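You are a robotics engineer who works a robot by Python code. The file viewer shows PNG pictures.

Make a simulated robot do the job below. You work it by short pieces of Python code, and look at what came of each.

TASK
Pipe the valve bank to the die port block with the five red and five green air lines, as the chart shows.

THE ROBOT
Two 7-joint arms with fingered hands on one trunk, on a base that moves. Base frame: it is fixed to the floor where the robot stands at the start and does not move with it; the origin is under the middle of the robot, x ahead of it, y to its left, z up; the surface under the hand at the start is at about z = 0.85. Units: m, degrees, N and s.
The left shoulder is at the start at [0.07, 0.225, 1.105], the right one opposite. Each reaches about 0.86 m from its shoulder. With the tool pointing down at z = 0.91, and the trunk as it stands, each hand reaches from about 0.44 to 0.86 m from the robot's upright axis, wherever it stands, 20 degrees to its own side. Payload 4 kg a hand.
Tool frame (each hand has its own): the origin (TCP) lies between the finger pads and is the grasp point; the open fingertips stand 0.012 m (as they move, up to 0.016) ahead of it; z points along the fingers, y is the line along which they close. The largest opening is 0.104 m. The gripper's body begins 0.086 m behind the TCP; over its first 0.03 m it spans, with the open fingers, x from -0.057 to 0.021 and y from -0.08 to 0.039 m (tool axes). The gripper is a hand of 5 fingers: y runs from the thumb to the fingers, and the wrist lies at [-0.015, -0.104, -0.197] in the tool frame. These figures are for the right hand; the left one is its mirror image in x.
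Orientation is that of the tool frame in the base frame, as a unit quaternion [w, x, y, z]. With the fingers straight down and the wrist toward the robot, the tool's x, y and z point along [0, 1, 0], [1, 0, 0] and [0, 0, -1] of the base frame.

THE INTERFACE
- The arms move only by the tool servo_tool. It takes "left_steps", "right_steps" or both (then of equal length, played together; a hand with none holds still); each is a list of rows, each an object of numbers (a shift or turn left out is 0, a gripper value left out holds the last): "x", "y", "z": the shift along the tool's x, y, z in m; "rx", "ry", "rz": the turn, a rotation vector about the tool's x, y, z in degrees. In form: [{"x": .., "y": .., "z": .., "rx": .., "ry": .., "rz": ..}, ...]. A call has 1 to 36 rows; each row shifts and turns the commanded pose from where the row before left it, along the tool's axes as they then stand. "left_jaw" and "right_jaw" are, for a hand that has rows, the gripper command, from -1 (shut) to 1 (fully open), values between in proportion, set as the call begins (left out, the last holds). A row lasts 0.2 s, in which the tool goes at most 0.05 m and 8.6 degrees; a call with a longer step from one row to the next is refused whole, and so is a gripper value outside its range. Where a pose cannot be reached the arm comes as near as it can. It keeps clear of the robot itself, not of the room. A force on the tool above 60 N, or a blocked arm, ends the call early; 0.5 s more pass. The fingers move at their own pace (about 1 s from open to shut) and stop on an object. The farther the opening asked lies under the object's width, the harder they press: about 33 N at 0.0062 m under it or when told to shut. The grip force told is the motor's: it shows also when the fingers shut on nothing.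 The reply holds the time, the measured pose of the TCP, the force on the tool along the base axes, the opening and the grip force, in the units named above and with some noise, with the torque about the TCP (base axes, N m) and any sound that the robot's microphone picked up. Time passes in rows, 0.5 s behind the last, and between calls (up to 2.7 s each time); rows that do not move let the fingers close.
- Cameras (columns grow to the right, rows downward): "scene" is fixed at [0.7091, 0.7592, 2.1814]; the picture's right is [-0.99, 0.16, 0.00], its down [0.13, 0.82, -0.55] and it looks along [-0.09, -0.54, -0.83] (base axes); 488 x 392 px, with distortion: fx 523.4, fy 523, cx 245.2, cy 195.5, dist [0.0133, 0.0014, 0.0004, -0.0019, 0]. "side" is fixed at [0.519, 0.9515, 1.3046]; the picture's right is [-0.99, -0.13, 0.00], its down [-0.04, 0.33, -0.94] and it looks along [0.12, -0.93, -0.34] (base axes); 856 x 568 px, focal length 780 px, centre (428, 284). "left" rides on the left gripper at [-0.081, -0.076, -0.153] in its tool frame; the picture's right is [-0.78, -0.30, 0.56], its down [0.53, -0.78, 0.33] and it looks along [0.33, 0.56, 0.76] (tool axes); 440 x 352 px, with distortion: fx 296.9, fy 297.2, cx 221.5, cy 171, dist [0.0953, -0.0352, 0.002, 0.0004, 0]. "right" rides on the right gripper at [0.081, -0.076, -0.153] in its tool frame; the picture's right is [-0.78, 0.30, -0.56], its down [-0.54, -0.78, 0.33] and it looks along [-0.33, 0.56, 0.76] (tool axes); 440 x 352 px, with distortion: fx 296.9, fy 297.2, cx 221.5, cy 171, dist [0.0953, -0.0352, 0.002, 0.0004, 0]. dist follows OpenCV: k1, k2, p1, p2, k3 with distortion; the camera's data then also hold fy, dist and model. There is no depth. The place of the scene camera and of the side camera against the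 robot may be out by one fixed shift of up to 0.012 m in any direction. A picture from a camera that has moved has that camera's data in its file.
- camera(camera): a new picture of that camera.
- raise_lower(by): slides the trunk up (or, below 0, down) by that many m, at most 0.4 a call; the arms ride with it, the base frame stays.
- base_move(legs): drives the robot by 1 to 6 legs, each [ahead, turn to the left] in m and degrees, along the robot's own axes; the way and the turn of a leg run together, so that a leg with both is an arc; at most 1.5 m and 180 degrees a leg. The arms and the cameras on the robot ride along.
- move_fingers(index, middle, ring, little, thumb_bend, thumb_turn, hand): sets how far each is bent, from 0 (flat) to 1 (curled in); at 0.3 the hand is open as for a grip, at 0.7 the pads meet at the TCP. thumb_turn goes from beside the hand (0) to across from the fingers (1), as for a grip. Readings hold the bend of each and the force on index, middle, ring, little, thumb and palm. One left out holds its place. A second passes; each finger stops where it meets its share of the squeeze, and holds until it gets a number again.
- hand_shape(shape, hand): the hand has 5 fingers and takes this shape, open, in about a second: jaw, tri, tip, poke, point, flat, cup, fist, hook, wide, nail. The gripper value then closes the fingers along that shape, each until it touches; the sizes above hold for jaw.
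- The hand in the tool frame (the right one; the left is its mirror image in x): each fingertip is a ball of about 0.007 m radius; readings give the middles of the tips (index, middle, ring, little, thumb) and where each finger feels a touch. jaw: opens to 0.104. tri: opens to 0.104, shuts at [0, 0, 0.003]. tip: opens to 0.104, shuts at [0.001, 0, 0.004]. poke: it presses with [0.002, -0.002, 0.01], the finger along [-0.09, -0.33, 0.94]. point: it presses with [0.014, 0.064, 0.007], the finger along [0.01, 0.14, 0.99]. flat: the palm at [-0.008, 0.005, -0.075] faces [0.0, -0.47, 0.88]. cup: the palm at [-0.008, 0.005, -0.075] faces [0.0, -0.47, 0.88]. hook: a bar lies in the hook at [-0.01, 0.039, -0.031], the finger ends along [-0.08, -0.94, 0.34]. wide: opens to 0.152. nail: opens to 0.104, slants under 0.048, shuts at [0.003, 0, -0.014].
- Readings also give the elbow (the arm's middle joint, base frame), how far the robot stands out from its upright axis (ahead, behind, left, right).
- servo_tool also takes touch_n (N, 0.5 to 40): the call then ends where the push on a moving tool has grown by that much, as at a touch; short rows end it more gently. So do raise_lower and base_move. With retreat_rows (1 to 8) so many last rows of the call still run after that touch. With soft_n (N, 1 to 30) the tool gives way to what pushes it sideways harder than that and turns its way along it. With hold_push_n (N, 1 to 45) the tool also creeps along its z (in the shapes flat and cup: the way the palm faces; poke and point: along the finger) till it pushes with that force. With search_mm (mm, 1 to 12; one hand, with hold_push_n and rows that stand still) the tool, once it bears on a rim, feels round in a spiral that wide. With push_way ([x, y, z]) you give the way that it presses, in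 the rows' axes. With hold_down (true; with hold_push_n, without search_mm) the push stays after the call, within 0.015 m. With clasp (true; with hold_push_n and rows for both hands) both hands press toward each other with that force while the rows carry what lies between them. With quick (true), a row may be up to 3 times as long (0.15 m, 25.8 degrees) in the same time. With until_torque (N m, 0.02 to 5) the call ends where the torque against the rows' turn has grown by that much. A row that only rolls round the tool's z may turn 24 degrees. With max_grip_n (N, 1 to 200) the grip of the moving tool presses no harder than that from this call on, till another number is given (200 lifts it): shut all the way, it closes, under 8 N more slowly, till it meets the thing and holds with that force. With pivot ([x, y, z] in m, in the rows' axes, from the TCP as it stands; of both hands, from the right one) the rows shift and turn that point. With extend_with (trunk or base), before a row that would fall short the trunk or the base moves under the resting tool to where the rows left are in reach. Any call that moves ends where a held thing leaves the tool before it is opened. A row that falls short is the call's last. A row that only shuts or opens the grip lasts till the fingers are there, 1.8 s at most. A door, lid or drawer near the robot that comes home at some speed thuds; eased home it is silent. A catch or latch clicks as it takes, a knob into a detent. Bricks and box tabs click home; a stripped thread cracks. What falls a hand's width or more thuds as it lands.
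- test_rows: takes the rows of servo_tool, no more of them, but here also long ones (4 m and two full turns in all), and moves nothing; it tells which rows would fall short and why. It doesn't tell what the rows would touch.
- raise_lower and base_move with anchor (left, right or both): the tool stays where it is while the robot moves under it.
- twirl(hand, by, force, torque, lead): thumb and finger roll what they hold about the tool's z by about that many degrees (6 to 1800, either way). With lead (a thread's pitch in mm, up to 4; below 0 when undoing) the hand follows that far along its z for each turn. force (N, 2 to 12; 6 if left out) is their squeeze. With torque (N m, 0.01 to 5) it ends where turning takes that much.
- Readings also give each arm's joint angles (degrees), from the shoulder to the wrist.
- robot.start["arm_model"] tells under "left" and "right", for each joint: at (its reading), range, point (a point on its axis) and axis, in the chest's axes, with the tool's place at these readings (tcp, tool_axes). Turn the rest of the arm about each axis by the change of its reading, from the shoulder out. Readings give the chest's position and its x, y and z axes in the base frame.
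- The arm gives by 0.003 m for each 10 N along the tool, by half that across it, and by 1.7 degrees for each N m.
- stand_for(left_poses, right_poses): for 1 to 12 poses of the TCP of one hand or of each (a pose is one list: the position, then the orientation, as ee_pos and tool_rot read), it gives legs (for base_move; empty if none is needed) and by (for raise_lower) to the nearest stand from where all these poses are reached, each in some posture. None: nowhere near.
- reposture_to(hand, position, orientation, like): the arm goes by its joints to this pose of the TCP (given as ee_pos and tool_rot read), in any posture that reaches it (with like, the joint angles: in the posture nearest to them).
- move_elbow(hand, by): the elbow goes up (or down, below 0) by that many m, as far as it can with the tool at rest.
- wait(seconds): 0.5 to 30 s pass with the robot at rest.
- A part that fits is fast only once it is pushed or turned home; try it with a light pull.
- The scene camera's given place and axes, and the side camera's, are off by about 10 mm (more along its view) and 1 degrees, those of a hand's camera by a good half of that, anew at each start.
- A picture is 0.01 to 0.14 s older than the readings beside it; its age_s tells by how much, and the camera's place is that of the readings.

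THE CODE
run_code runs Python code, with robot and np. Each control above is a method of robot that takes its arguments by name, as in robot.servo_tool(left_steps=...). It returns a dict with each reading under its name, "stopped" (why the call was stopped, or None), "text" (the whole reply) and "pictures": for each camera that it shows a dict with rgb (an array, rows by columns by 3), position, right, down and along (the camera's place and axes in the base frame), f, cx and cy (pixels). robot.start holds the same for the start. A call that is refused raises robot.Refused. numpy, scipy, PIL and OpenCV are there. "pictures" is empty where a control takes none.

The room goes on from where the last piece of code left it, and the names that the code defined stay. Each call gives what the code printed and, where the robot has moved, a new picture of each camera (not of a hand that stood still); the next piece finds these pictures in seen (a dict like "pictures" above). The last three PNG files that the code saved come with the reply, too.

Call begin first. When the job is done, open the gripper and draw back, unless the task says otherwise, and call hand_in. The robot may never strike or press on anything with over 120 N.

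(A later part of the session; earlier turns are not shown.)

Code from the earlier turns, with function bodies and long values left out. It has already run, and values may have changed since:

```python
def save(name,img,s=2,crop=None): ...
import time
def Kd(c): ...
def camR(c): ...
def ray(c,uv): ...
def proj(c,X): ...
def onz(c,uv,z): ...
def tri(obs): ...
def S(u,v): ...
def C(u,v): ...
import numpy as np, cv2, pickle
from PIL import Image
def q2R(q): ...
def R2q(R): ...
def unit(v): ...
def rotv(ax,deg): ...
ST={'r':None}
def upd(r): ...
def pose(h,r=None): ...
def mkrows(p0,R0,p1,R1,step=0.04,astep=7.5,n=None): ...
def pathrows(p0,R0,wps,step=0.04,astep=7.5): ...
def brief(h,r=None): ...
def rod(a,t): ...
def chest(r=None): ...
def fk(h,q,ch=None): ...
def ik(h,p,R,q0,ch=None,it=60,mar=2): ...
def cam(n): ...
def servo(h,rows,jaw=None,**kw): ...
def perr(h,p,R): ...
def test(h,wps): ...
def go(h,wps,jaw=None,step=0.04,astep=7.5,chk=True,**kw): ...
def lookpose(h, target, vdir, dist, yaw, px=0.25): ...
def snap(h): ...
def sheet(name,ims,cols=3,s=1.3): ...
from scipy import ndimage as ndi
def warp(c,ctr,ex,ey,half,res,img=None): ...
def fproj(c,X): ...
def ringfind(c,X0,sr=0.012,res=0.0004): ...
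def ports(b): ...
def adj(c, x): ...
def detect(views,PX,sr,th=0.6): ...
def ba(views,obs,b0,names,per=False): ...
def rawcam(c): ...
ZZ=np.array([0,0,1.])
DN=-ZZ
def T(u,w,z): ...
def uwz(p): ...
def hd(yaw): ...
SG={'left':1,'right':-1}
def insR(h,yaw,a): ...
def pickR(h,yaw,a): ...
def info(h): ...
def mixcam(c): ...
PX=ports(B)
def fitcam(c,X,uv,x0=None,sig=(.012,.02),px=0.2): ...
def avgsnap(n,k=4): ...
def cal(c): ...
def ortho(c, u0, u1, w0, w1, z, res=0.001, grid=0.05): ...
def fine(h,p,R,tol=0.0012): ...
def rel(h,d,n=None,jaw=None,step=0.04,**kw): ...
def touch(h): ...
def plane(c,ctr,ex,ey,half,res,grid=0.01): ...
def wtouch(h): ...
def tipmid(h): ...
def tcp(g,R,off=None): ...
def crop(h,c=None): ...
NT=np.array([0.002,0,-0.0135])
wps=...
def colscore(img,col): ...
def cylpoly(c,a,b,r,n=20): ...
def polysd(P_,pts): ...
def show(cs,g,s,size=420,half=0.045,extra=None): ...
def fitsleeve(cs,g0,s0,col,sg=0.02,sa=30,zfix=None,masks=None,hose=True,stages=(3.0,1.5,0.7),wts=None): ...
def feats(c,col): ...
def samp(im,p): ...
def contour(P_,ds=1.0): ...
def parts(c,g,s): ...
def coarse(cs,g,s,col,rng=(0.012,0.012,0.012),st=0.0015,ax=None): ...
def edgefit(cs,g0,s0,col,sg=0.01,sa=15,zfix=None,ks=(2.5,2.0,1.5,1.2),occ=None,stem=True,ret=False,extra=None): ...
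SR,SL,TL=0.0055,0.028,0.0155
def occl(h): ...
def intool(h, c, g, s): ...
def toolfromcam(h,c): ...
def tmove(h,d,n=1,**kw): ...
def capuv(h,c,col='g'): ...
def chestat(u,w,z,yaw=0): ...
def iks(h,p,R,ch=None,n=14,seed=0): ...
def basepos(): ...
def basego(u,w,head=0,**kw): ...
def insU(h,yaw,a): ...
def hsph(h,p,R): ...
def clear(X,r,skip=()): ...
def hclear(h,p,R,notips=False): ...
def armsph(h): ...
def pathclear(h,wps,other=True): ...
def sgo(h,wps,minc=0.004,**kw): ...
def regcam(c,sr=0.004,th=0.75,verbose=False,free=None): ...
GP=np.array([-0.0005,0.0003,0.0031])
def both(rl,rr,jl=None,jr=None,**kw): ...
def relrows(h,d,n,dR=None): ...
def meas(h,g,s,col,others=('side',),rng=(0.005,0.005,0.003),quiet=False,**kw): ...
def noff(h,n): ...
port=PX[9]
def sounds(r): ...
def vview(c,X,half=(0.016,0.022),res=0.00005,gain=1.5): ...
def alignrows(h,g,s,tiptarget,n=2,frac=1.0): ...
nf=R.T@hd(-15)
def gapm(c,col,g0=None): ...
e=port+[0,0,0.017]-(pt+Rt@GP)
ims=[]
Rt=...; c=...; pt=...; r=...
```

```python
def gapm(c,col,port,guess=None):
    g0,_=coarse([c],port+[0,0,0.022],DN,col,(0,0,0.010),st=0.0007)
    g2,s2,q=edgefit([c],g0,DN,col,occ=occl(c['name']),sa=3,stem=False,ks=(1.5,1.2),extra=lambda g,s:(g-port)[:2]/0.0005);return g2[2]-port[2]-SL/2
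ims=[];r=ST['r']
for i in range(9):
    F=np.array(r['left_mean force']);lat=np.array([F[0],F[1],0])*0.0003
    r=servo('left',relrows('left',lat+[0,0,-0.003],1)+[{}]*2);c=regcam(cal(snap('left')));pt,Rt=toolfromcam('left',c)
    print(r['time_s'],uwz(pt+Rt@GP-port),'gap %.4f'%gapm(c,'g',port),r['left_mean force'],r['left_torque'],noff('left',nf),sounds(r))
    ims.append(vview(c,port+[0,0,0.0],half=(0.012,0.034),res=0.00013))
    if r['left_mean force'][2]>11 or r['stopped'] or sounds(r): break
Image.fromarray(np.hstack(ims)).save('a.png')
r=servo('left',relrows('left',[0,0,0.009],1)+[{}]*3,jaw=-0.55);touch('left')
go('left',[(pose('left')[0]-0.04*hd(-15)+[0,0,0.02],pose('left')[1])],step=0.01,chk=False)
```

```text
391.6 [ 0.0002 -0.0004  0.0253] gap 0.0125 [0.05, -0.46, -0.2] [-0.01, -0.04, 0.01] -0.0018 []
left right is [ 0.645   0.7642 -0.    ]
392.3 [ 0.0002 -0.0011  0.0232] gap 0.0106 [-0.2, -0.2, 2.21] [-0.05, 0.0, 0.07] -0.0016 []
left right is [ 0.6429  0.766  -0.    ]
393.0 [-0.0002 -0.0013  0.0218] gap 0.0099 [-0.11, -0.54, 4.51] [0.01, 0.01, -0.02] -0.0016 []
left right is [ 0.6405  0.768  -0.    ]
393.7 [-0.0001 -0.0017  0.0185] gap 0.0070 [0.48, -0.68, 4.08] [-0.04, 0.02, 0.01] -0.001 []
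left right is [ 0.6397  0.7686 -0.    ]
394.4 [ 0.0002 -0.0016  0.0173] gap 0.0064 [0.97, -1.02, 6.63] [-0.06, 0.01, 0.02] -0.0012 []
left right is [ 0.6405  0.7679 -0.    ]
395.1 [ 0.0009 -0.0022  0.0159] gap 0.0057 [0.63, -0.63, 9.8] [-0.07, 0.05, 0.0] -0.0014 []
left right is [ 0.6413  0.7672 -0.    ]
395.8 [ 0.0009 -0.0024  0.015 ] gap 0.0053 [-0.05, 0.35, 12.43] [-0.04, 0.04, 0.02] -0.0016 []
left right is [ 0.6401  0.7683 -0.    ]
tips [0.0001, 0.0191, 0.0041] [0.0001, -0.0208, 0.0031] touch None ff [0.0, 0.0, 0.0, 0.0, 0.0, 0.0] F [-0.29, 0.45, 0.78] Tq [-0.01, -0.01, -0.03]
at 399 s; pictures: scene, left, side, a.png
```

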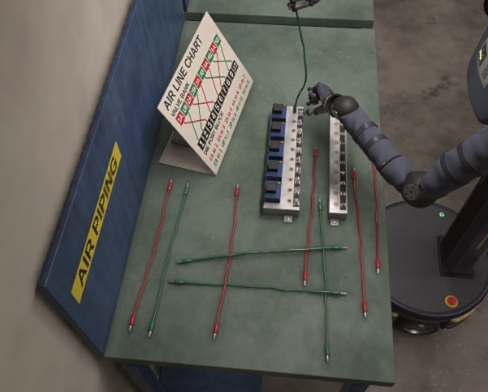

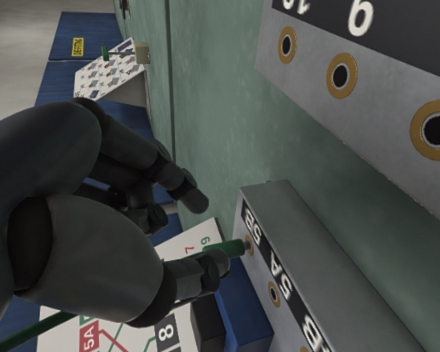

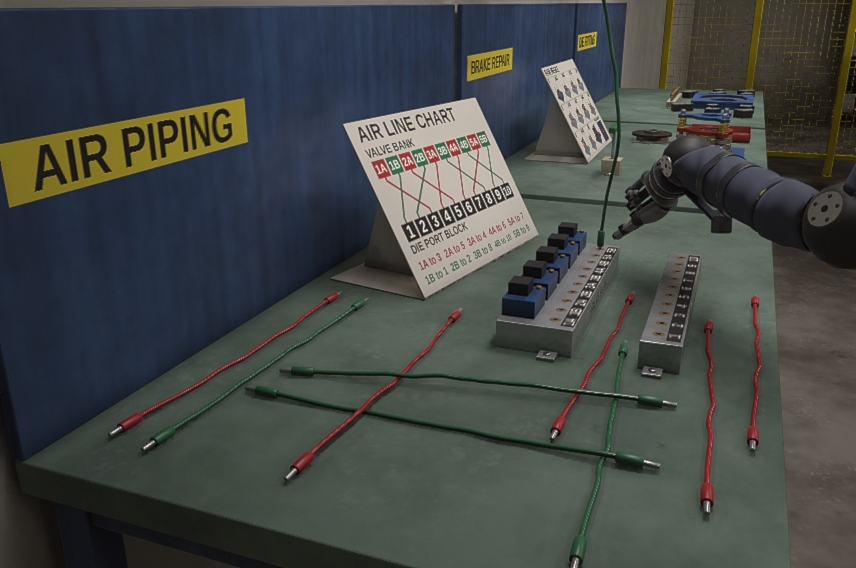

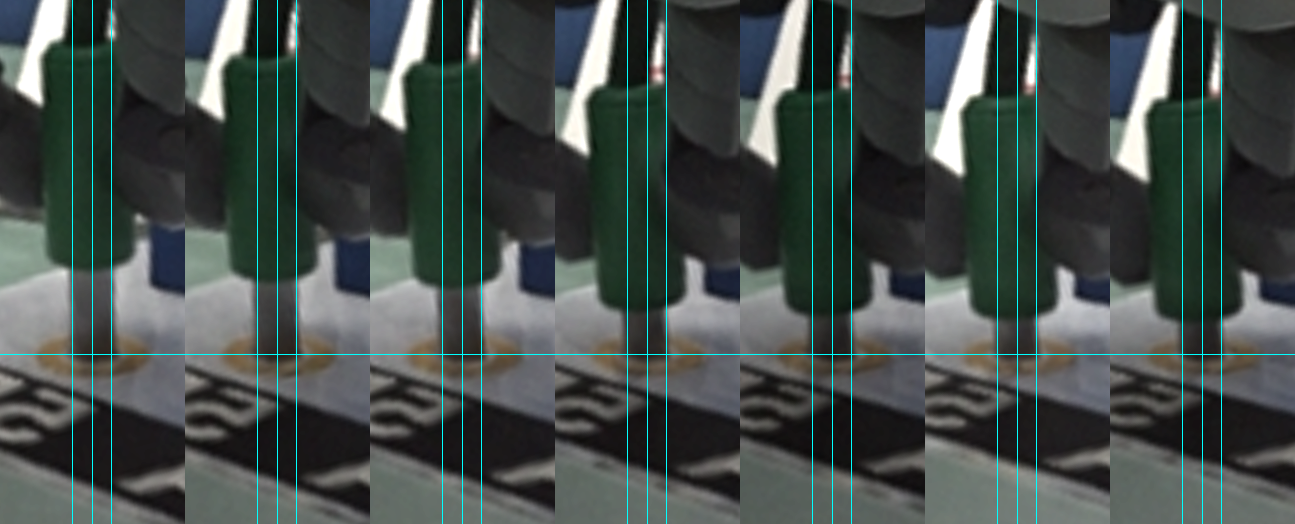

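```python
R=insU('left',-15,38);nf=R.T@hd(-15)
gp=port+T(0.0003,-0.0007,0.0053+SL+0.0035)
go('left',[(gp-R@GP-0.025*hd(-15),R),(gp-R@GP,R)],step=0.008,chk=False,jaw=-0.6)
for i in range(2):
    c=regcam(cal(snap('left')));pt,Rt=toolfromcam('left',c);e=gp-(pt+Rt@GP);print(uwz(e))
    if np.linalg.norm(e)>0.0007: rel('left',e,n=1)
r=servo('left',[{}]*4,jaw=-1,max_grip_n=200);touch('left');print(r['left_finger_force'],r['left_grip_width'])
ims=[]
for i in range(8):
    F=np.array(r['left_mean force']);lat=np.array([F[0],F[1],0])*0.0003
    r=servo('left',relrows('left',lat+[0,0,-0.005],1)+[{}]*1);c=regcam(cal(snap('left')));pt,Rt=toolfromcam('left',c);r.setdefault('left_mean force',r['left_ft_force']);gap=gapm(c,'g',port)
    print(r['time_s'],uwz(pt+Rt@GP-port),'gap %.4f'%gap,r['left_mean force'],r['left_torque'],r['left_finger forces'],r['left_finger_force'],sounds(r))
    ims.append(vview(c,port+[0,0,0.004],half=(0.014,0.034),res=0.00013))
    if r['left_mean force'][2]>38 or r['stopped'] or sounds(r) or (pt+Rt@GP-port)[2]<0.015 or gap<0.0015: break
Image.fromarray(np.hstack(ims)).save('a.png')
```

```text
[-0.0013 -0.0001 -0.0006]
[0.0003 0.0003 0.0006]
tips [-0.0011, 0.0065, 0.006] [-0.0001, -0.0116, 0.004] touch [[-0.0033, 0.0029, 0.007], None, None, None, [-0.0018, -0.0069, 0.0083]] ff [5.6, 0.1, 0.1, 0.0, 3.1, 0.0] F [-0.58, 0.05, 1.46] Tq [-0.03, -0.03, -0.01]
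5.1 0.0
402.7 [-0.0012 -0.0015  0.0371] gap 0.0058 [-1.3, -1.2, 9.3] [0.0, -0.06, 0.01] [7.0, 0.1, 0.1, 0.0, 5.0, 0.1] 5.3 []
left right is [ 0.645   0.7641 -0.    ]
403.2 [-0.0011 -0.0026  0.0354] gap 0.0050 [-0.4, 0.3, 12.6] [0.02, -0.01, 0.04] [7.4, 0.0, 0.0, 0.0, 6.9, 0.0] 4.3 []
left right is [ 0.6416  0.7671 -0.    ]
403.8 [-0.0015 -0.0026  0.0313] gap 0.0013 [-0.8, 0.8, 13.1] [0.03, 0.0, 0.0] [8.5, 0.0, 0.1, 0.0, 6.5, 0.0] 5.3 ['heard: snap']
left right is [ 0.6415  0.7672 -0.    ]
at 404 s; pictures: scene, left, side, a.png
```

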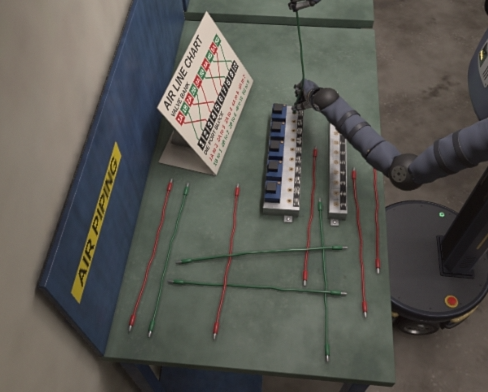

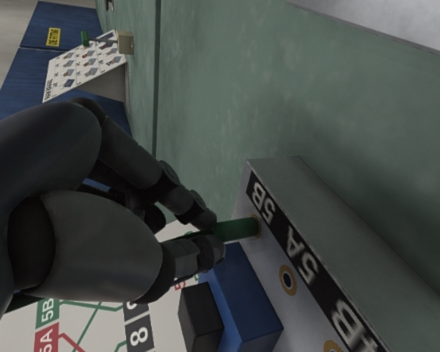

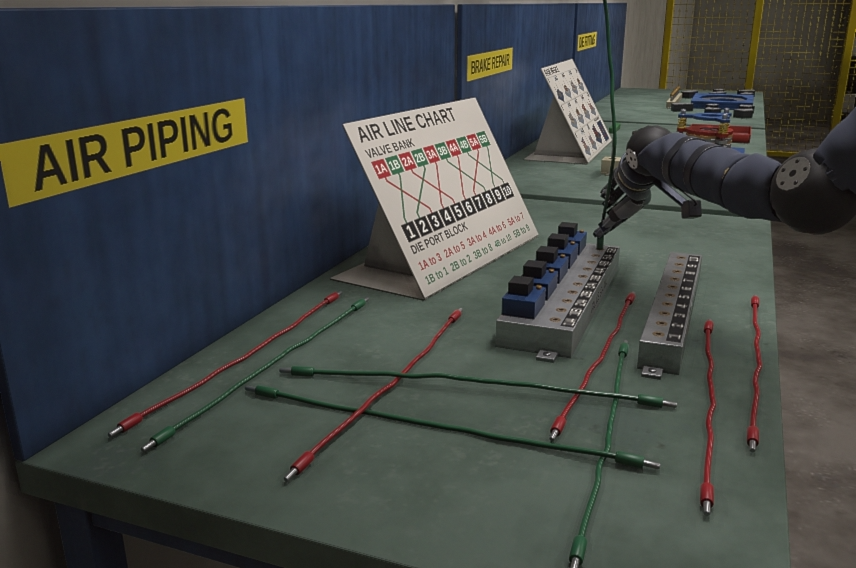

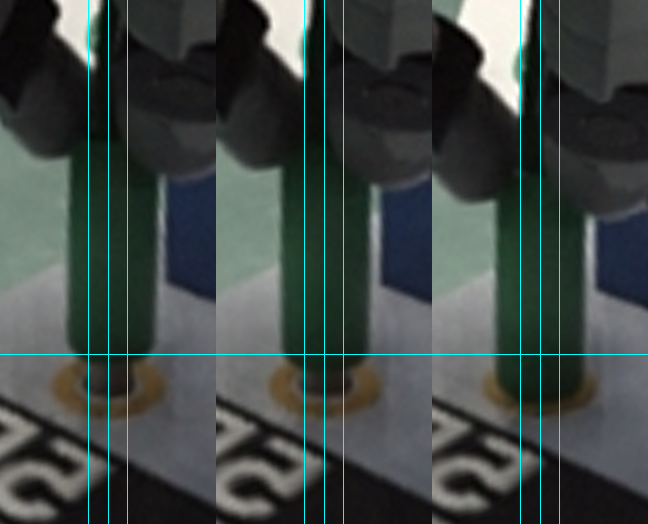

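```python
r=servo('left',relrows('left',[0,0,-0.004],1)+[{}]*2);c=regcam(cal(snap('left')));print('gap %.4f'%gapm(c,'g',port),r['left_mean force'],sounds(r))
r=servo('left',relrows('left',[0,0,0.014],2));touch('left')
r=servo('left',[{}]*3,jaw=-0.55)
go('left',[(pose('left')[0]-0.04*hd(-15)+[0,0,0.0],pose('left')[1])],step=0.01,chk=False)
c=regcam(cal(snap('left')));print('gap %.4f'%gapm(c,'g',port));i1=vview(c,port,res=0.0001)
pr,Rr=pose('right');print('dist',np.linalg.norm(pr+Rr@NT-port))
r=rel('right',[0,0,0.07],n=20,touch_n=4);servo('right',[{}]*3);touch('right');pr,Rr=pose('right');print('dist',np.linalg.norm(pr+Rr@NT-port))
for i in range(3):
    if ST['r']['right_mean force'][2]<-7: break
    r=servo('right',relrows('right',[0,0,0.002],1)+[{}]*2);touch('right')
c=regcam(cal(snap('left')));print('gap %.4f'%gapm(c,'g',port));i2=vview(c,port,res=0.0001)
rel('right',[0,0,-0.04],n=3);touch('right')
Image.fromarray(np.hstack([i1,i2])).save('a.png')
```

```text
gap 0.0012 [-1.11, 0.75, 17.52] []
tips [-0.0011, 0.0065, 0.006] [0.0017, -0.0111, 0.0035] touch [[-0.0025, 0.0033, 0.0083], None, None, None, [-0.0016, -0.0074, 0.0077]] ff [5.3, 0.1, 0.1, 0.1, 1.8, 0.0] F [-1.7, -1.5, 2.0] Tq [0.01, 0.01, 0.0]
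gap -0.0015
left right is [ 0.5825  0.8128 -0.    ]
dist 0.42564804670870376
STOPPED: stopped in row 7 (right hand): the force on the tool changed by as much as was asked; the commanded pose now lies on the row's line, as far along as the tool got
tips [0.0039, 0.0081, -0.0138] [0.0034, -0.0117, -0.0147] touch [[0.0029, 0.0045, -0.0113], None, None, None, [0.0032, -0.0068, -0.0128]] ff [23.8, 0.0, 0.0, 0.0, 22.1, 0.0] F [-0.21, 0.27, -3.35] Tq [-0.08, -0.03, 0.0]
dist 0.4395894415440999
tips [0.0039, 0.0081, -0.0138] [0.0034, -0.0117, -0.0147] touch [[0.0026, 0.0036, -0.011], None, None, None, [0.0027, -0.007, -0.0137]] ff [23.7, 0.1, 0.0, 0.1, 22.3, 0.0] F [0.13, -0.15, -4.24] Tq [-0.02, -0.07, 0.03]
tips [0.0039, 0.0081, -0.0138] [0.0034, -0.0117, -0.0147] touch [[0.0037, 0.004, -0.0112], None, None, None, [0.0035, -0.0069, -0.0129]] ff [23.9, 0.0, 0.0, 0.0, 22.4, 0.0] F [-0.39, 0.23, -6.57] Tq [-0.06, -0.11, 0.01]
tips [0.0039, 0.0081, -0.0138] [0.0034, -0.0117, -0.0147] touch [[0.004, 0.0041, -0.0112], None, None, None, [0.0042, -0.0061, -0.0126]] ff [23.7, 0.1, 0.1, 0.0, 22.3, 0.0] F [-0.58, 0.53, -8.94] Tq [-0.06, -0.13, 0.0]
gap 0.0014
left right is [ 0.5829  0.8125 -0.    ]
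tips [0.0039, 0.0081, -0.0138] [0.0034, -0.0117, -0.0147] touch [[0.0019, 0.0036, -0.0107], None, None, None, [0.0029, -0.0075, -0.0139]] ff [23.7, 0.0, 0.0, 0.1, 21.8, 0.0] F [0.1, 0.0, -0.1] Tq [0.02, 0.0, 0.0]
at 414 s; pictures: scene, right, left, side, a.png
```

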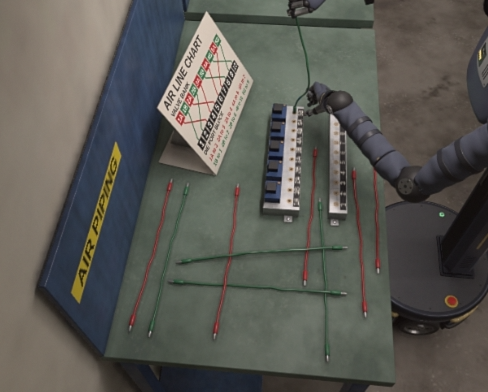

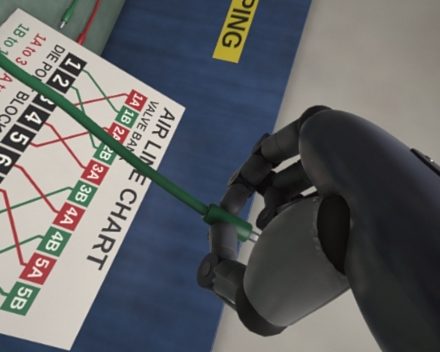

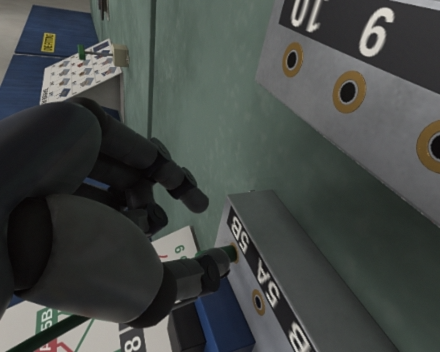

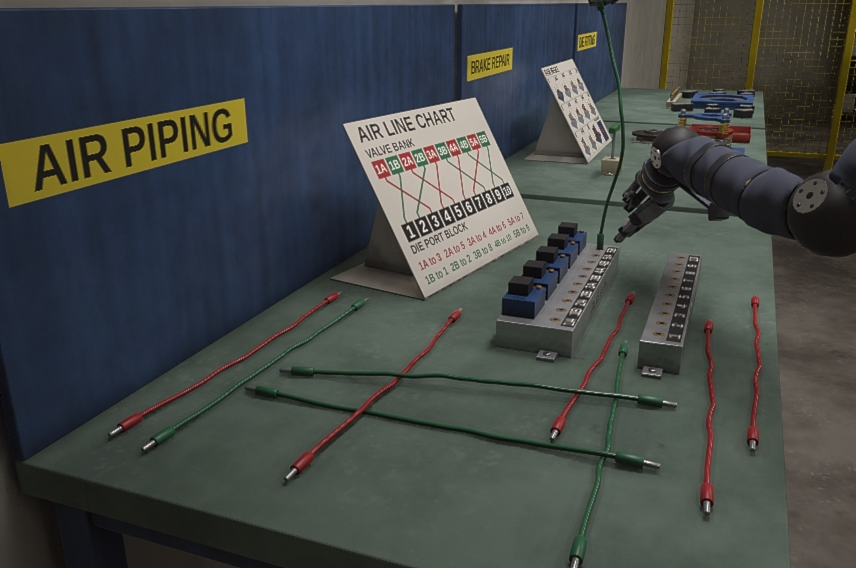

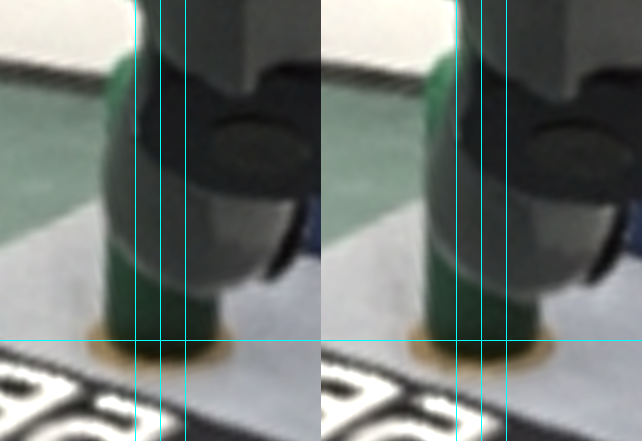

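```python
DONE={9:'g'}
sgo('left',[(T(0.33,-0.15,1.02),insU('left',-15,40)),(T(0.28,0.05,1.10),insU('left',0,40))])
wps=[(tcp(g,R),R) for g,R in((T(0.47,-0.40,1.24),pickR('right',-50,50)),(T(0.43,-0.52,1.10),pickR('right',-85,70)),(T(0.405,-0.61,0.95),pickR('right',-100,88)),(T(0.40,-0.625,0.875),pickR('right',-101,90)))]
print(pathclear('right',wps));sgo('right',wps,step=0.015,astep=5);touch('right');info('right')
r=rel('right',[0,0,-0.025],n=12,touch_n=2.0);touch('right');wtouch('right')
```

```text
NOT REACHABLE: left hand would fall short: row 5 (row 5: joint 4 at its end (1 is at the shoulder); short by 0.062 m and 4.0 degrees; the last pose is in reach with the trunk moved by -0.25 m; with extend_with the robot looks for a place from which the rows are in reach)
left fingertips at the last pose, as now bent (base frame): [[0.281, -0.038, 1.097], [0.261, -0.009, 1.142], [0.268, -0.008, 1.159], [0.274, -0.008, 1.171], [0.29, 0.0, 1.098]]
Traceback (most recent call last):
  File "code70", line 3, in <module>
    sgo('left',[(T(0.33,-0.15,1.02),insU('left',-15,40)),(T(0.28,0.05,1.10),insU('left',0,40))])
    ~~~^^^^^^^^^^^^^^^^^^^^^^^^^^^^^^^^^^^^^^^^^^^^^^^^^^^^^^^^^^^^^^^^^^^^^^^^^^^^^^^^^^^^^^^^^
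RuntimeError: reach
at 414 s; pictures: scene, side
```

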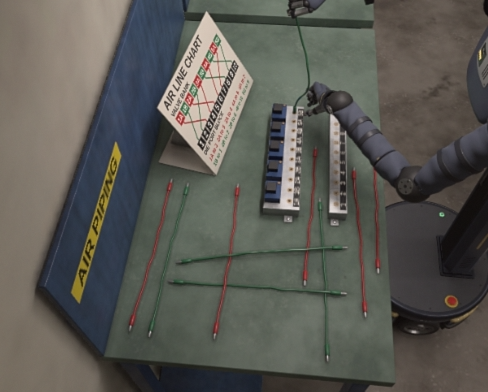

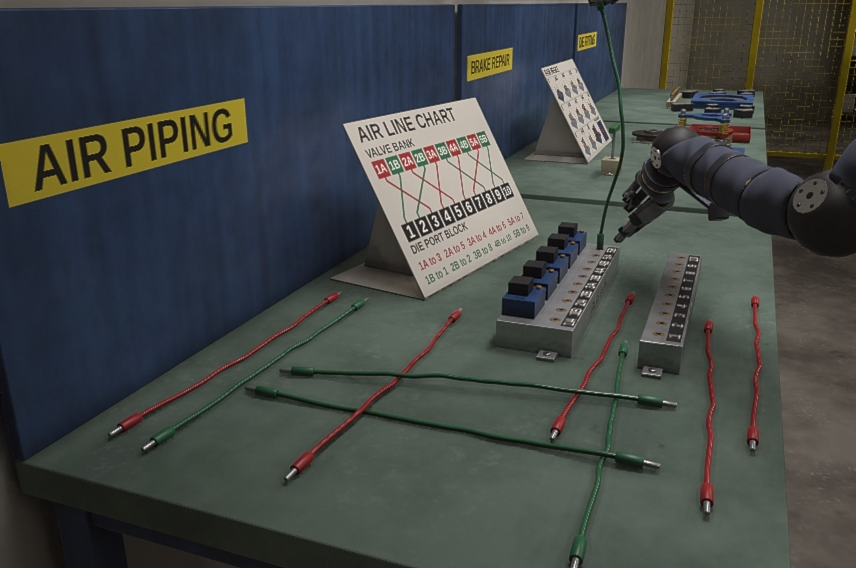

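```python
sgo('left',[(T(0.39,-0.17,1.02),insU('left',-15,40)),(T(0.42,0.08,1.08),insU('left',0,40))])
wps=[(tcp(g,R),R) for g,R in((T(0.47,-0.40,1.24),pickR('right',-50,50)),(T(0.43,-0.52,1.10),pickR('right',-85,70)),(T(0.405,-0.61,0.95),pickR('right',-100,88)),(T(0.40,-0.625,0.875),pickR('right',-101,90)))]
print(pathclear('right',wps));sgo('right',wps,step=0.015,astep=5);touch('right');info('right')
r=rel('right',[0,0,-0.025],n=12,touch_n=2.0);touch('right');wtouch('right')
```

```text
(0.0255, 'table', 'mpip')
tips [0.0039, 0.0081, -0.0138] [0.0034, -0.0117, -0.0147] touch [[0.0015, 0.0046, -0.0113], None, None, None, [0.0023, -0.007, -0.0135]] ff [24.5, 0.0, 0.0, 0.0, 22.0, 0.1] F [-0.1, 0.6, -0.7] Tq [0.01, -0.02, 0.03]
right uwz [ 0.3991 -0.6273  0.8614] q [61.5, 70.2, -107.3, 79.3, 35.3, -16.5, 69.0] elb [ 0.0764 -0.6439  1.2787] F [-0.1, 0.6, -0.7] w 0.0051 ff [24.5, 0.0, 0.0, 0.0, 22.0, 0.1] chest [-0.0963 -0.1122  1.3464]
STOPPED: stopped in row 10 (right hand): the force on the tool changed by as much as was asked; the commanded pose now lies on the row's line, as far along as the tool got
tips [0.0039, 0.0081, -0.0138] [0.0034, -0.0117, -0.0147] touch [[0.0015, 0.0045, -0.0102], None, None, None, [0.0022, -0.0071, -0.013]] ff [25.3, 0.0, 0.0, 0.1, 23.2, 0.0] F [0.2, -0.2, 0.7] Tq [0.02, -0.03, 0.02]
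  tips uwz [ 0.4092 -0.6248  0.8595] [ 0.3897 -0.6215  0.8605] touch [array([ 0.4052, -0.6265,  0.8559]), None, None, None, array([ 0.394 , -0.6236,  0.8587])]
at 428 s; pictures: scene, right, left, side
```

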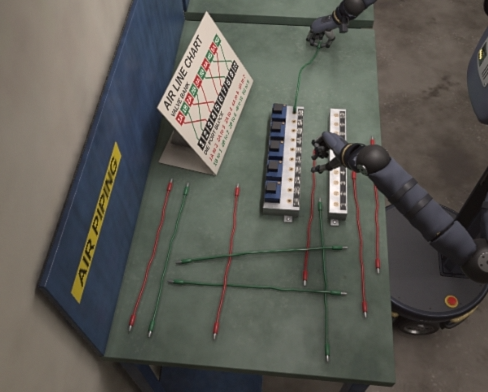

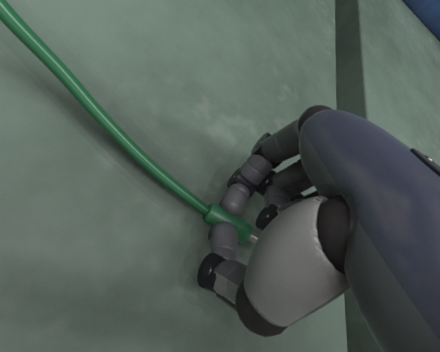

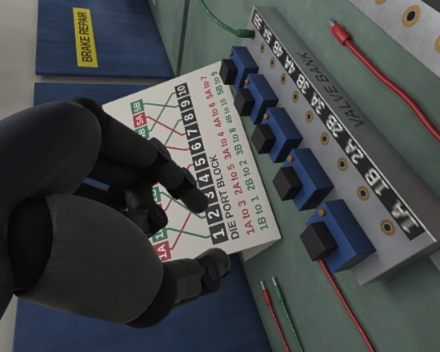

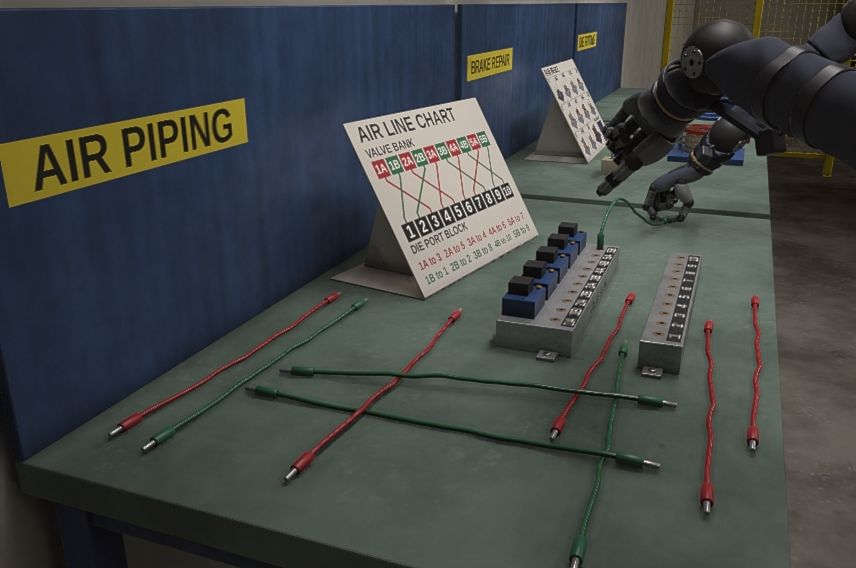

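```python
r=servo('right',[{}]*5,jaw=-0.5);rel('right',[0,0,0.06],n=4)
R=pickR('right',-105,100);sgo('right',[(tcp(T(0.40,-0.58,0.99),R),R)])
c=cal(snap('right'));s=cal(avgsnap('scene'));d=cal(avgsnap('side'))
Image.fromarray(np.vstack([ortho(c,0.33,0.53,-0.70,-0.22,0.854,0.0005,0.02),ortho(s,0.33,0.53,-0.70,-0.22,0.854,0.0005,0.02)])).save('a.png')
save('b.png',d['rgb'],6,(570,160,720,270))
```

```text
at 432 s; pictures: scene, right, side, a.png, b.png
```

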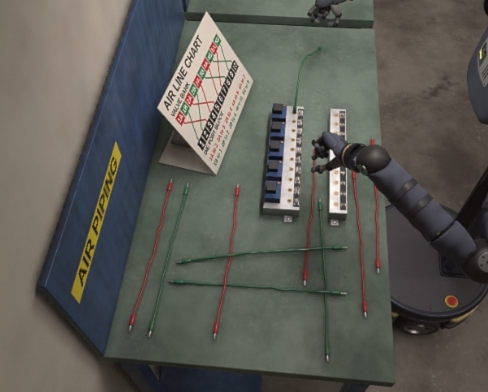

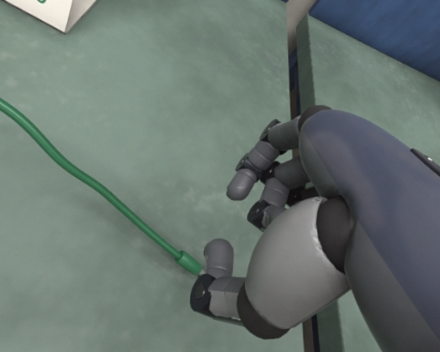

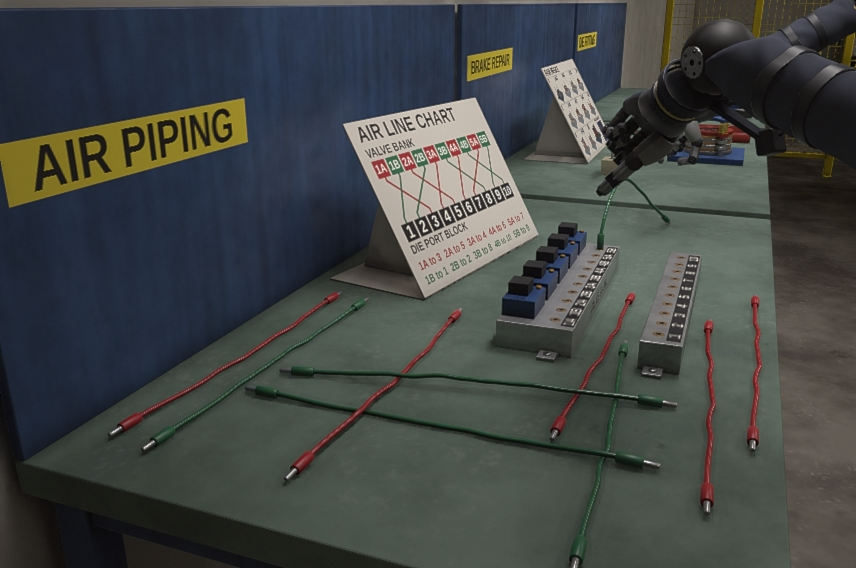

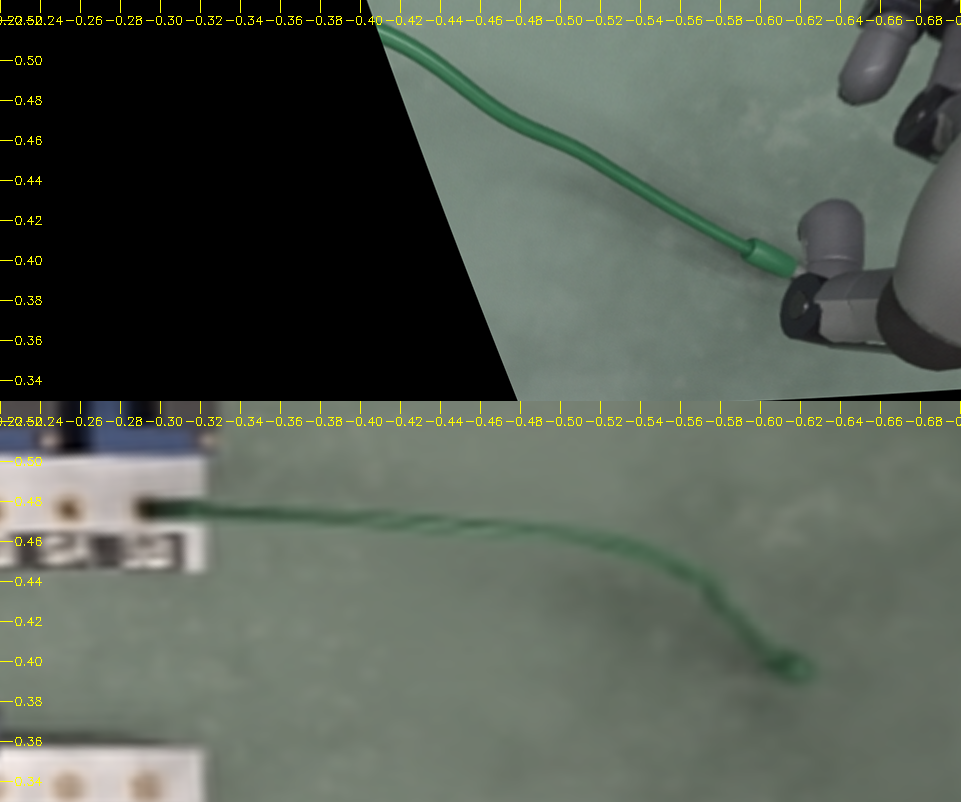

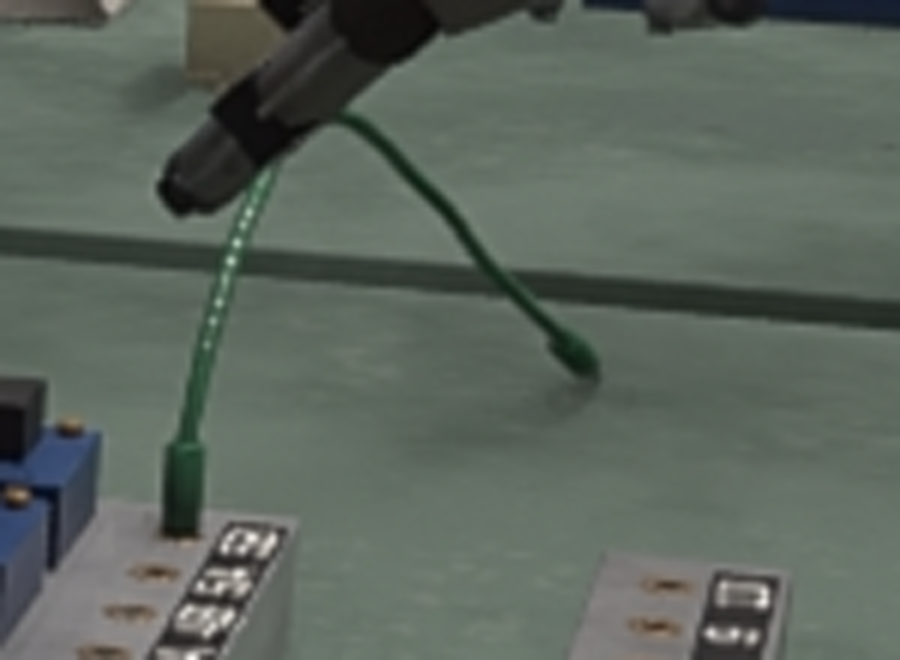

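```python
lib9=r'''
def hfeat(c,col):
    key='H'+col
    if key not in c:
        f=c['rgb'].astype(np.float32);R_,G_,B_=[ndi.gaussian_filter(f[...,i],0.6) for i in range(3)]
        if col=='g': lr=np.log((G_+4)/(R_+4))-np.maximum(0,np.log((B_+4)/(G_+4)))*2;L=np.log(R_+12)
        else: lr=np.log((R_+4)/(G_+4));L=np.log(G_+12)
        c[key]=(lr,L)
    return c[key]
def hev(c,col,X,D):
    lr,L=hfeat(c,col);uv=fproj(c,X);t=fproj(c,X+D*0.002)-uv;t/=np.linalg.norm(t,axis=-1,keepdims=True)+1e-9;n=np.stack([-t[...,1],t[...,0]],-1)
    rp=(0.003*c['f']/np.linalg.norm(X-c['position'],axis=-1))[...,None];H,W_=L.shape
    ok=(uv[...,0]>1)&(uv[...,0]<W_-2)&(uv[...,1]>1)&(uv[...,1]<H-2)&((X-c['position'])@c['along']>0.02)
    a,b=uv+n*(rp+1.5),uv-n*(rp+1.5);c1,c2=uv+n*rp*0.45,uv-n*rp*0.45
    cl=(samp(lr,c1)+samp(lr,c2))/2;cL=(samp(L,c1)+samp(L,c2))/2;sc_=0.1 if c['name']=='scene' else 0.25
    e=np.clip((cl-np.maximum(samp(lr,a),samp(lr,b)))/sc_,0,1.3)*0.7+0.3*np.clip((np.minimum(samp(L,a),samp(L,b))-cL)/0.3,0,1)*(cl>0.12)
    return np.where(ok,e,0.3)
def trace(cs,col,X0,D0,L=0.39,ds=0.013,beam=400,cone=22,end=None,zmin=0.8525,seed=0):
    rs=np.random.RandomState(seed);P_=np.array(X0,float)[None,None];D=unit(D0)[None];S_=np.zeros(1);n=int(round(L/ds));ds=L/n
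    for i in range(n):
        k=max(30,6000//len(S_));dd=rs.randn(len(S_),k,3)*np.radians(cone if i else cone*1.3)/2;Dn=D[:,None]+dd-(dd*D[:,None]).sum(-1,keepdims=True)*D[:,None];Dn/=np.linalg.norm(Dn,axis=-1,keepdims=True)
        Xn=P_[:,-1][:,None]+Dn*ds;e=sum(hev(c,col,Xn,Dn)+hev(c,col,Xn-Dn*ds/2,Dn) for c in cs)/2
        sc_=S_[:,None]+e-3.0*(1-(Dn*D[:,None]).sum(-1))*2-np.maximum(zmin-Xn[...,2],0)*500
        if end is not None: sc_-=np.maximum(np.linalg.norm(Xn-end,axis=-1)-(n-1-i)*ds-0.003,0)*200
        o=np.argsort(-sc_.ravel());key=np.round(np.c_[Xn.reshape(-1,3)[o]/0.0015,Dn.reshape(-1,3)[o]/0.25]).astype(int);_,u=np.unique(key,axis=0,return_index=True);o=o[np.sort(u)][:beam]
        a,b=np.unravel_index(o,sc_.shape);P_=np.concatenate([P_[a],Xn[a,b][:,None]],1);D=Dn[a,b];S_=sc_[a,b]
    C_=P_[0];Cs=C_.copy();Cs[1:-1]=(C_[:-2]+2*C_[1:-1]+C_[2:])/4
    return Cs,S_[0]/n
def drawcurve(cs,C_,size=600):
    out=[]
    for c in cs:
        uv=fproj(c,C_);H,W_=c['rgb'].shape[:2];v=uv[(uv[:,0]>0)&(uv[:,0]<W_)&(uv[:,1]>0)&(uv[:,1]<H)]
        if len(v)<2: v=np.array([[0,0],[W_,H]])
        m=(v.min(0)+v.max(0))/2;k=size/((v.max(0)-v.min(0)).max()*1.25+20);M=np.array([[k,0,size/2-k*m[0]],[0,k,size/2-k*m[1]]])
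        im=cv2.warpAffine(c['rgb'],M,(size,size),flags=cv2.INTER_CUBIC)
        for q in uv@M[:,:2].T+M[:,2]:
            if np.abs(q).max()<5000: cv2.circle(im,tuple(np.round(q).astype(int)),2,(255,255,0),-1)
        out.append(im)
    return np.hstack(out)
'''
open('lib9.py','w').write(lib9); exec(lib9)
ge,_=tri([(d,(570+575/6,160+355/6)),(c,(189,263))]);print(uwz(ge),_)
t0=time.time();Cv,sc_=trace([c,s,d],'g',PX[9]+[0,0,0.029],ZZ,end=ge+T(0.003,0.008,0.008));print(sc_,time.time()-t0);print(uwz(Cv)[::3])
Image.fromarray(drawcurve([c,s,d],Cv)).save('a.png')
```

```text
[ 0.3974 -0.6016  0.8647] [0.0009, 0.0009]
1.8927202411694437 1.8632073402404785
[[ 0.4761 -0.2598  0.9193]
 [ 0.4748 -0.285   0.9485]
 [ 0.4717 -0.317   0.9701]
 [ 0.4693 -0.3546  0.9782]
 [ 0.4631 -0.3929  0.9757]
 [ 0.4539 -0.4295  0.9665]
 [ 0.4428 -0.464   0.9527]
 [ 0.4297 -0.4946  0.9328]
 [ 0.4215 -0.5262  0.9116]
 [ 0.4101 -0.5577  0.8918]
 [ 0.4005 -0.5901  0.8724]]
at 432 s; pictures: a.png
```

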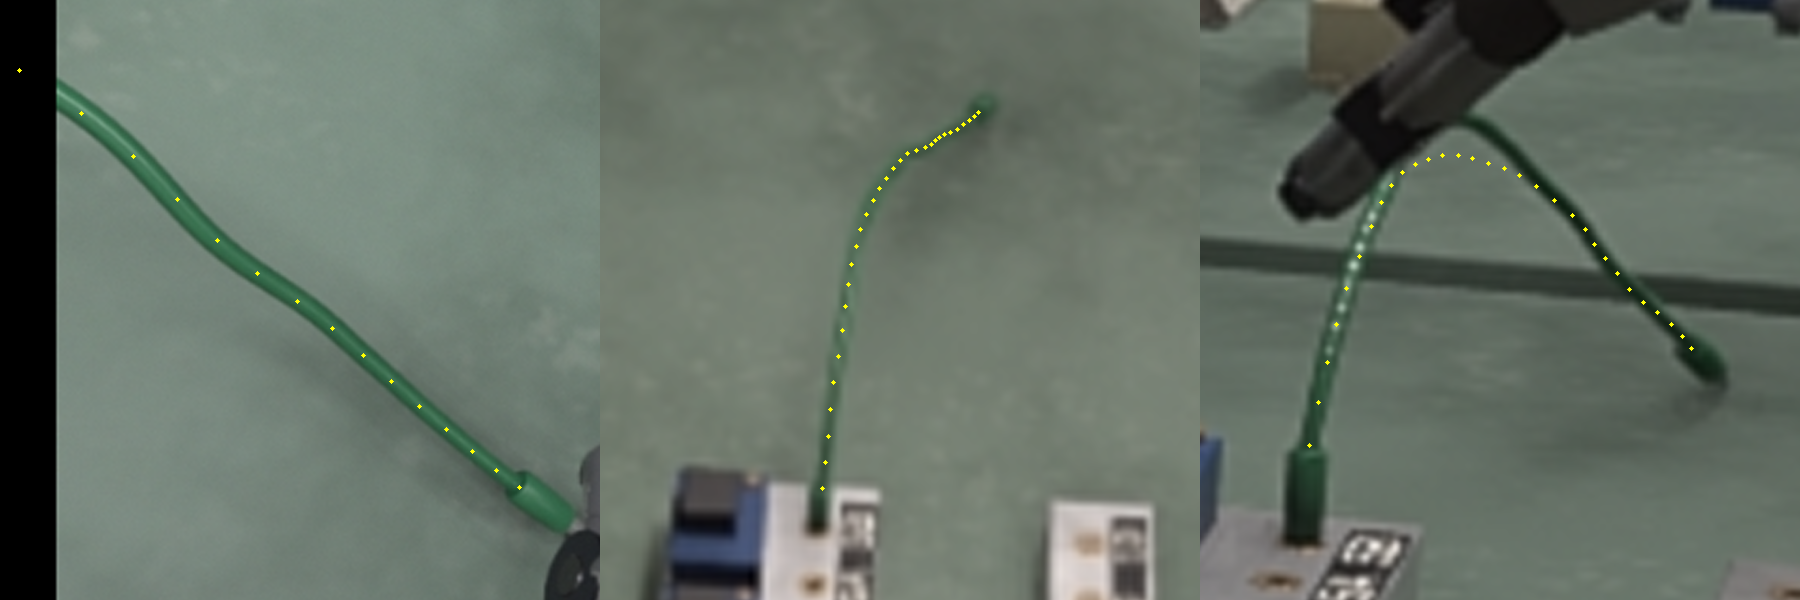

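```python
def hoseR(h,tdir,up=ZZ):
    # tool x (index side for the right hand) along tdir, fingers pointing down as far as possible
    x=unit(tdir)*(-SG[h]);z=unit(-up+(up@x)*x);return np.array([x,np.cross(z,x),z]).T
Cv,sc_=trace([c,s,d],'g',PX[9]+[0,0,0.029],ZZ,L=0.405,end=ge+T(0.003,0.008,0.008));i=len(Cv)-1-8
X=Cv[i];tg=unit(Cv[i-2]-Cv[i+2]);print(uwz(X),uwz(tg))
R=hoseR('right',tg);NH=np.array([0.003,-0.001,-0.0145])
print(pathclear('right',[(tcp(X,R,NH)-0.03*R[:,2],R),(tcp(X,R,NH),R)]))
sgo('right',[(tcp(X,R,NH)-0.035*R[:,2],R)],jaw=-0.55);fine('right',tcp(X,R,NH)-0.035*R[:,2],R)
c2=cal(snap('right'))
Cv,sc_=trace([c,c2,s,d],'g',PX[9]+[0,0,0.029],ZZ,L=0.405,end=ge+T(0.003,0.008,0.008));j=np.linalg.norm(Cv-X,axis=1).argmin();print(uwz(Cv[j]));X=Cv[j]
go('right',[(tcp(X,R,NH),R)],step=0.01);fine('right',tcp(X,R,NH),R,0.0008);ims=[crop('right')]
r=servo('right',[{}]*6,jaw=-1,max_grip_n=8);touch('right');print(r['right_finger_force'],r['right_grip_width'],sounds(r));ims.append(crop('right'))
r=rel('right',[0,0,0.03],n=4);touch('right');print(r['right_finger_force'],r['right_grip_width'],sounds(r));ims.append(crop('right'))
sheet('a.png',ims,3,4)
```

```text
[ 0.4269 -0.5087  0.9233] [0.2107 0.8092 0.5485]
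(0.0551, 'table', 'lpip')
[ 0.4269 -0.5099  0.9235]
tips [0.0044, 0.0052, -0.0125] [0.0028, -0.011, -0.0132] touch None ff [0.1, 0.0, 0.1, 0.0, 0.0, 0.0] F [0.07, 0.08, -0.19] Tq [0.01, 0.0, 0.0]
7.6 0.0 []
tips [0.0044, 0.0052, -0.0125] [0.0028, -0.011, -0.0132] touch None ff [0.0, 0.0, 0.0, 0.1, 0.0, 0.0] F [-0.5, -0.7, -0.8] Tq [0.0, -0.03, 0.03]
8.6 0.0 []
at 440 s; pictures: scene, right, side, a.png
```

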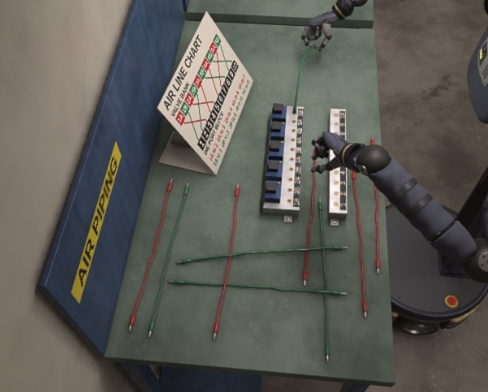

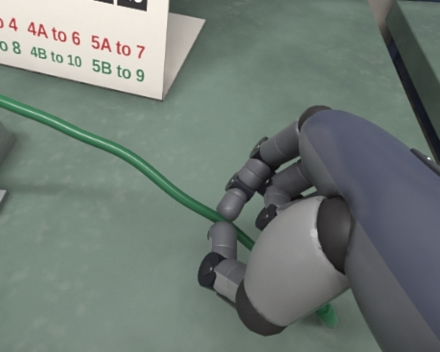

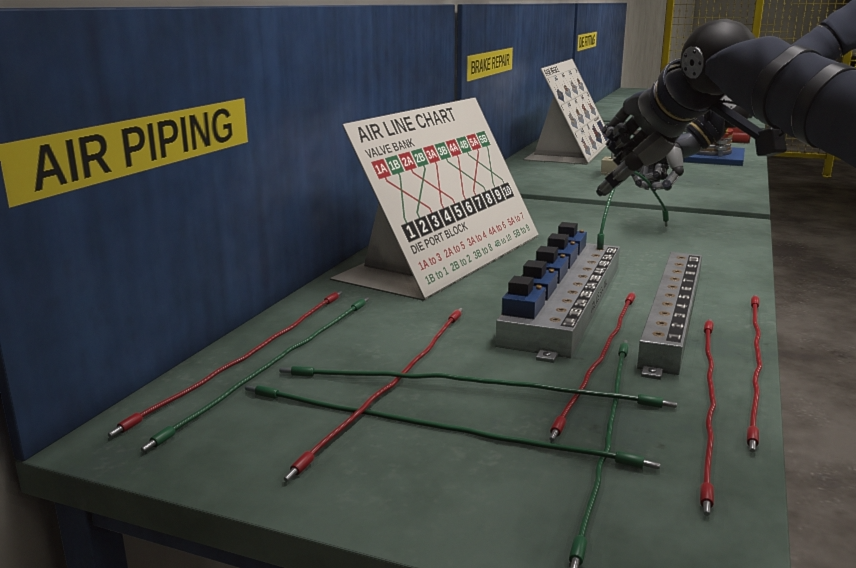

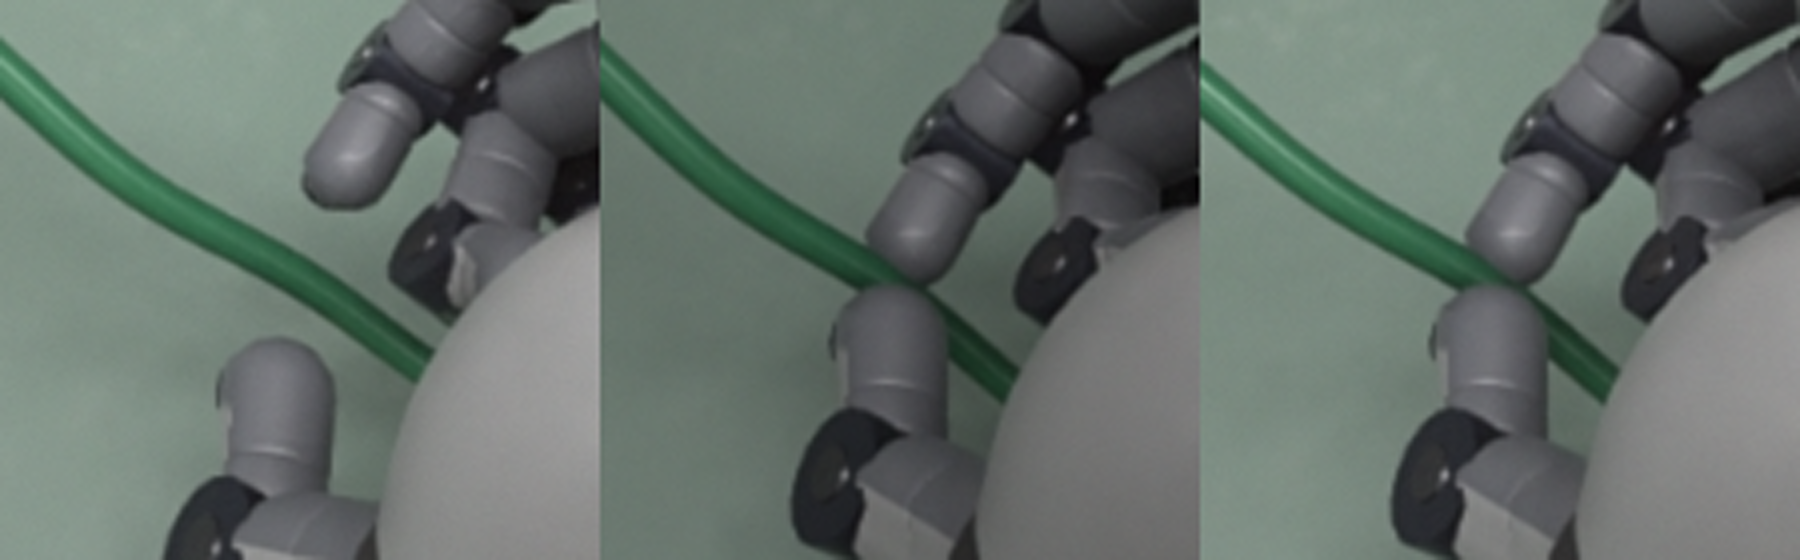

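```python
r=rel('right',T(0,0.04,0.07),n=8);ims=[snap('right')['rgb']]
for i in range(2):
    r=upd(robot.wait(seconds=10));touch('right');ims.append(snap('right')['rgb'])
sheet('a.png',[i[150:352,150:380] for i in ims],3,2.6)
save('b.png',snap('side')['rgb'],6,(570,100,720,270))
```

```text
tips [0.0044, 0.0052, -0.0125] [0.0028, -0.011, -0.0132] touch None ff [0.0, 0.0, 0.0, 0.0, 0.1, 0.0] F [-0.05, -0.15, -0.2] Tq [-0.04, -0.01, -0.01]
tips [0.0044, 0.0052, -0.0125] [0.0028, -0.011, -0.0132] touch None ff [0.1, 0.0, 0.1, 0.1, 0.1, 0.0] F [0.04, -0.01, -0.22] Tq [-0.03, -0.03, -0.02]
at 463 s; pictures: scene, right, side, a.png, b.png
```

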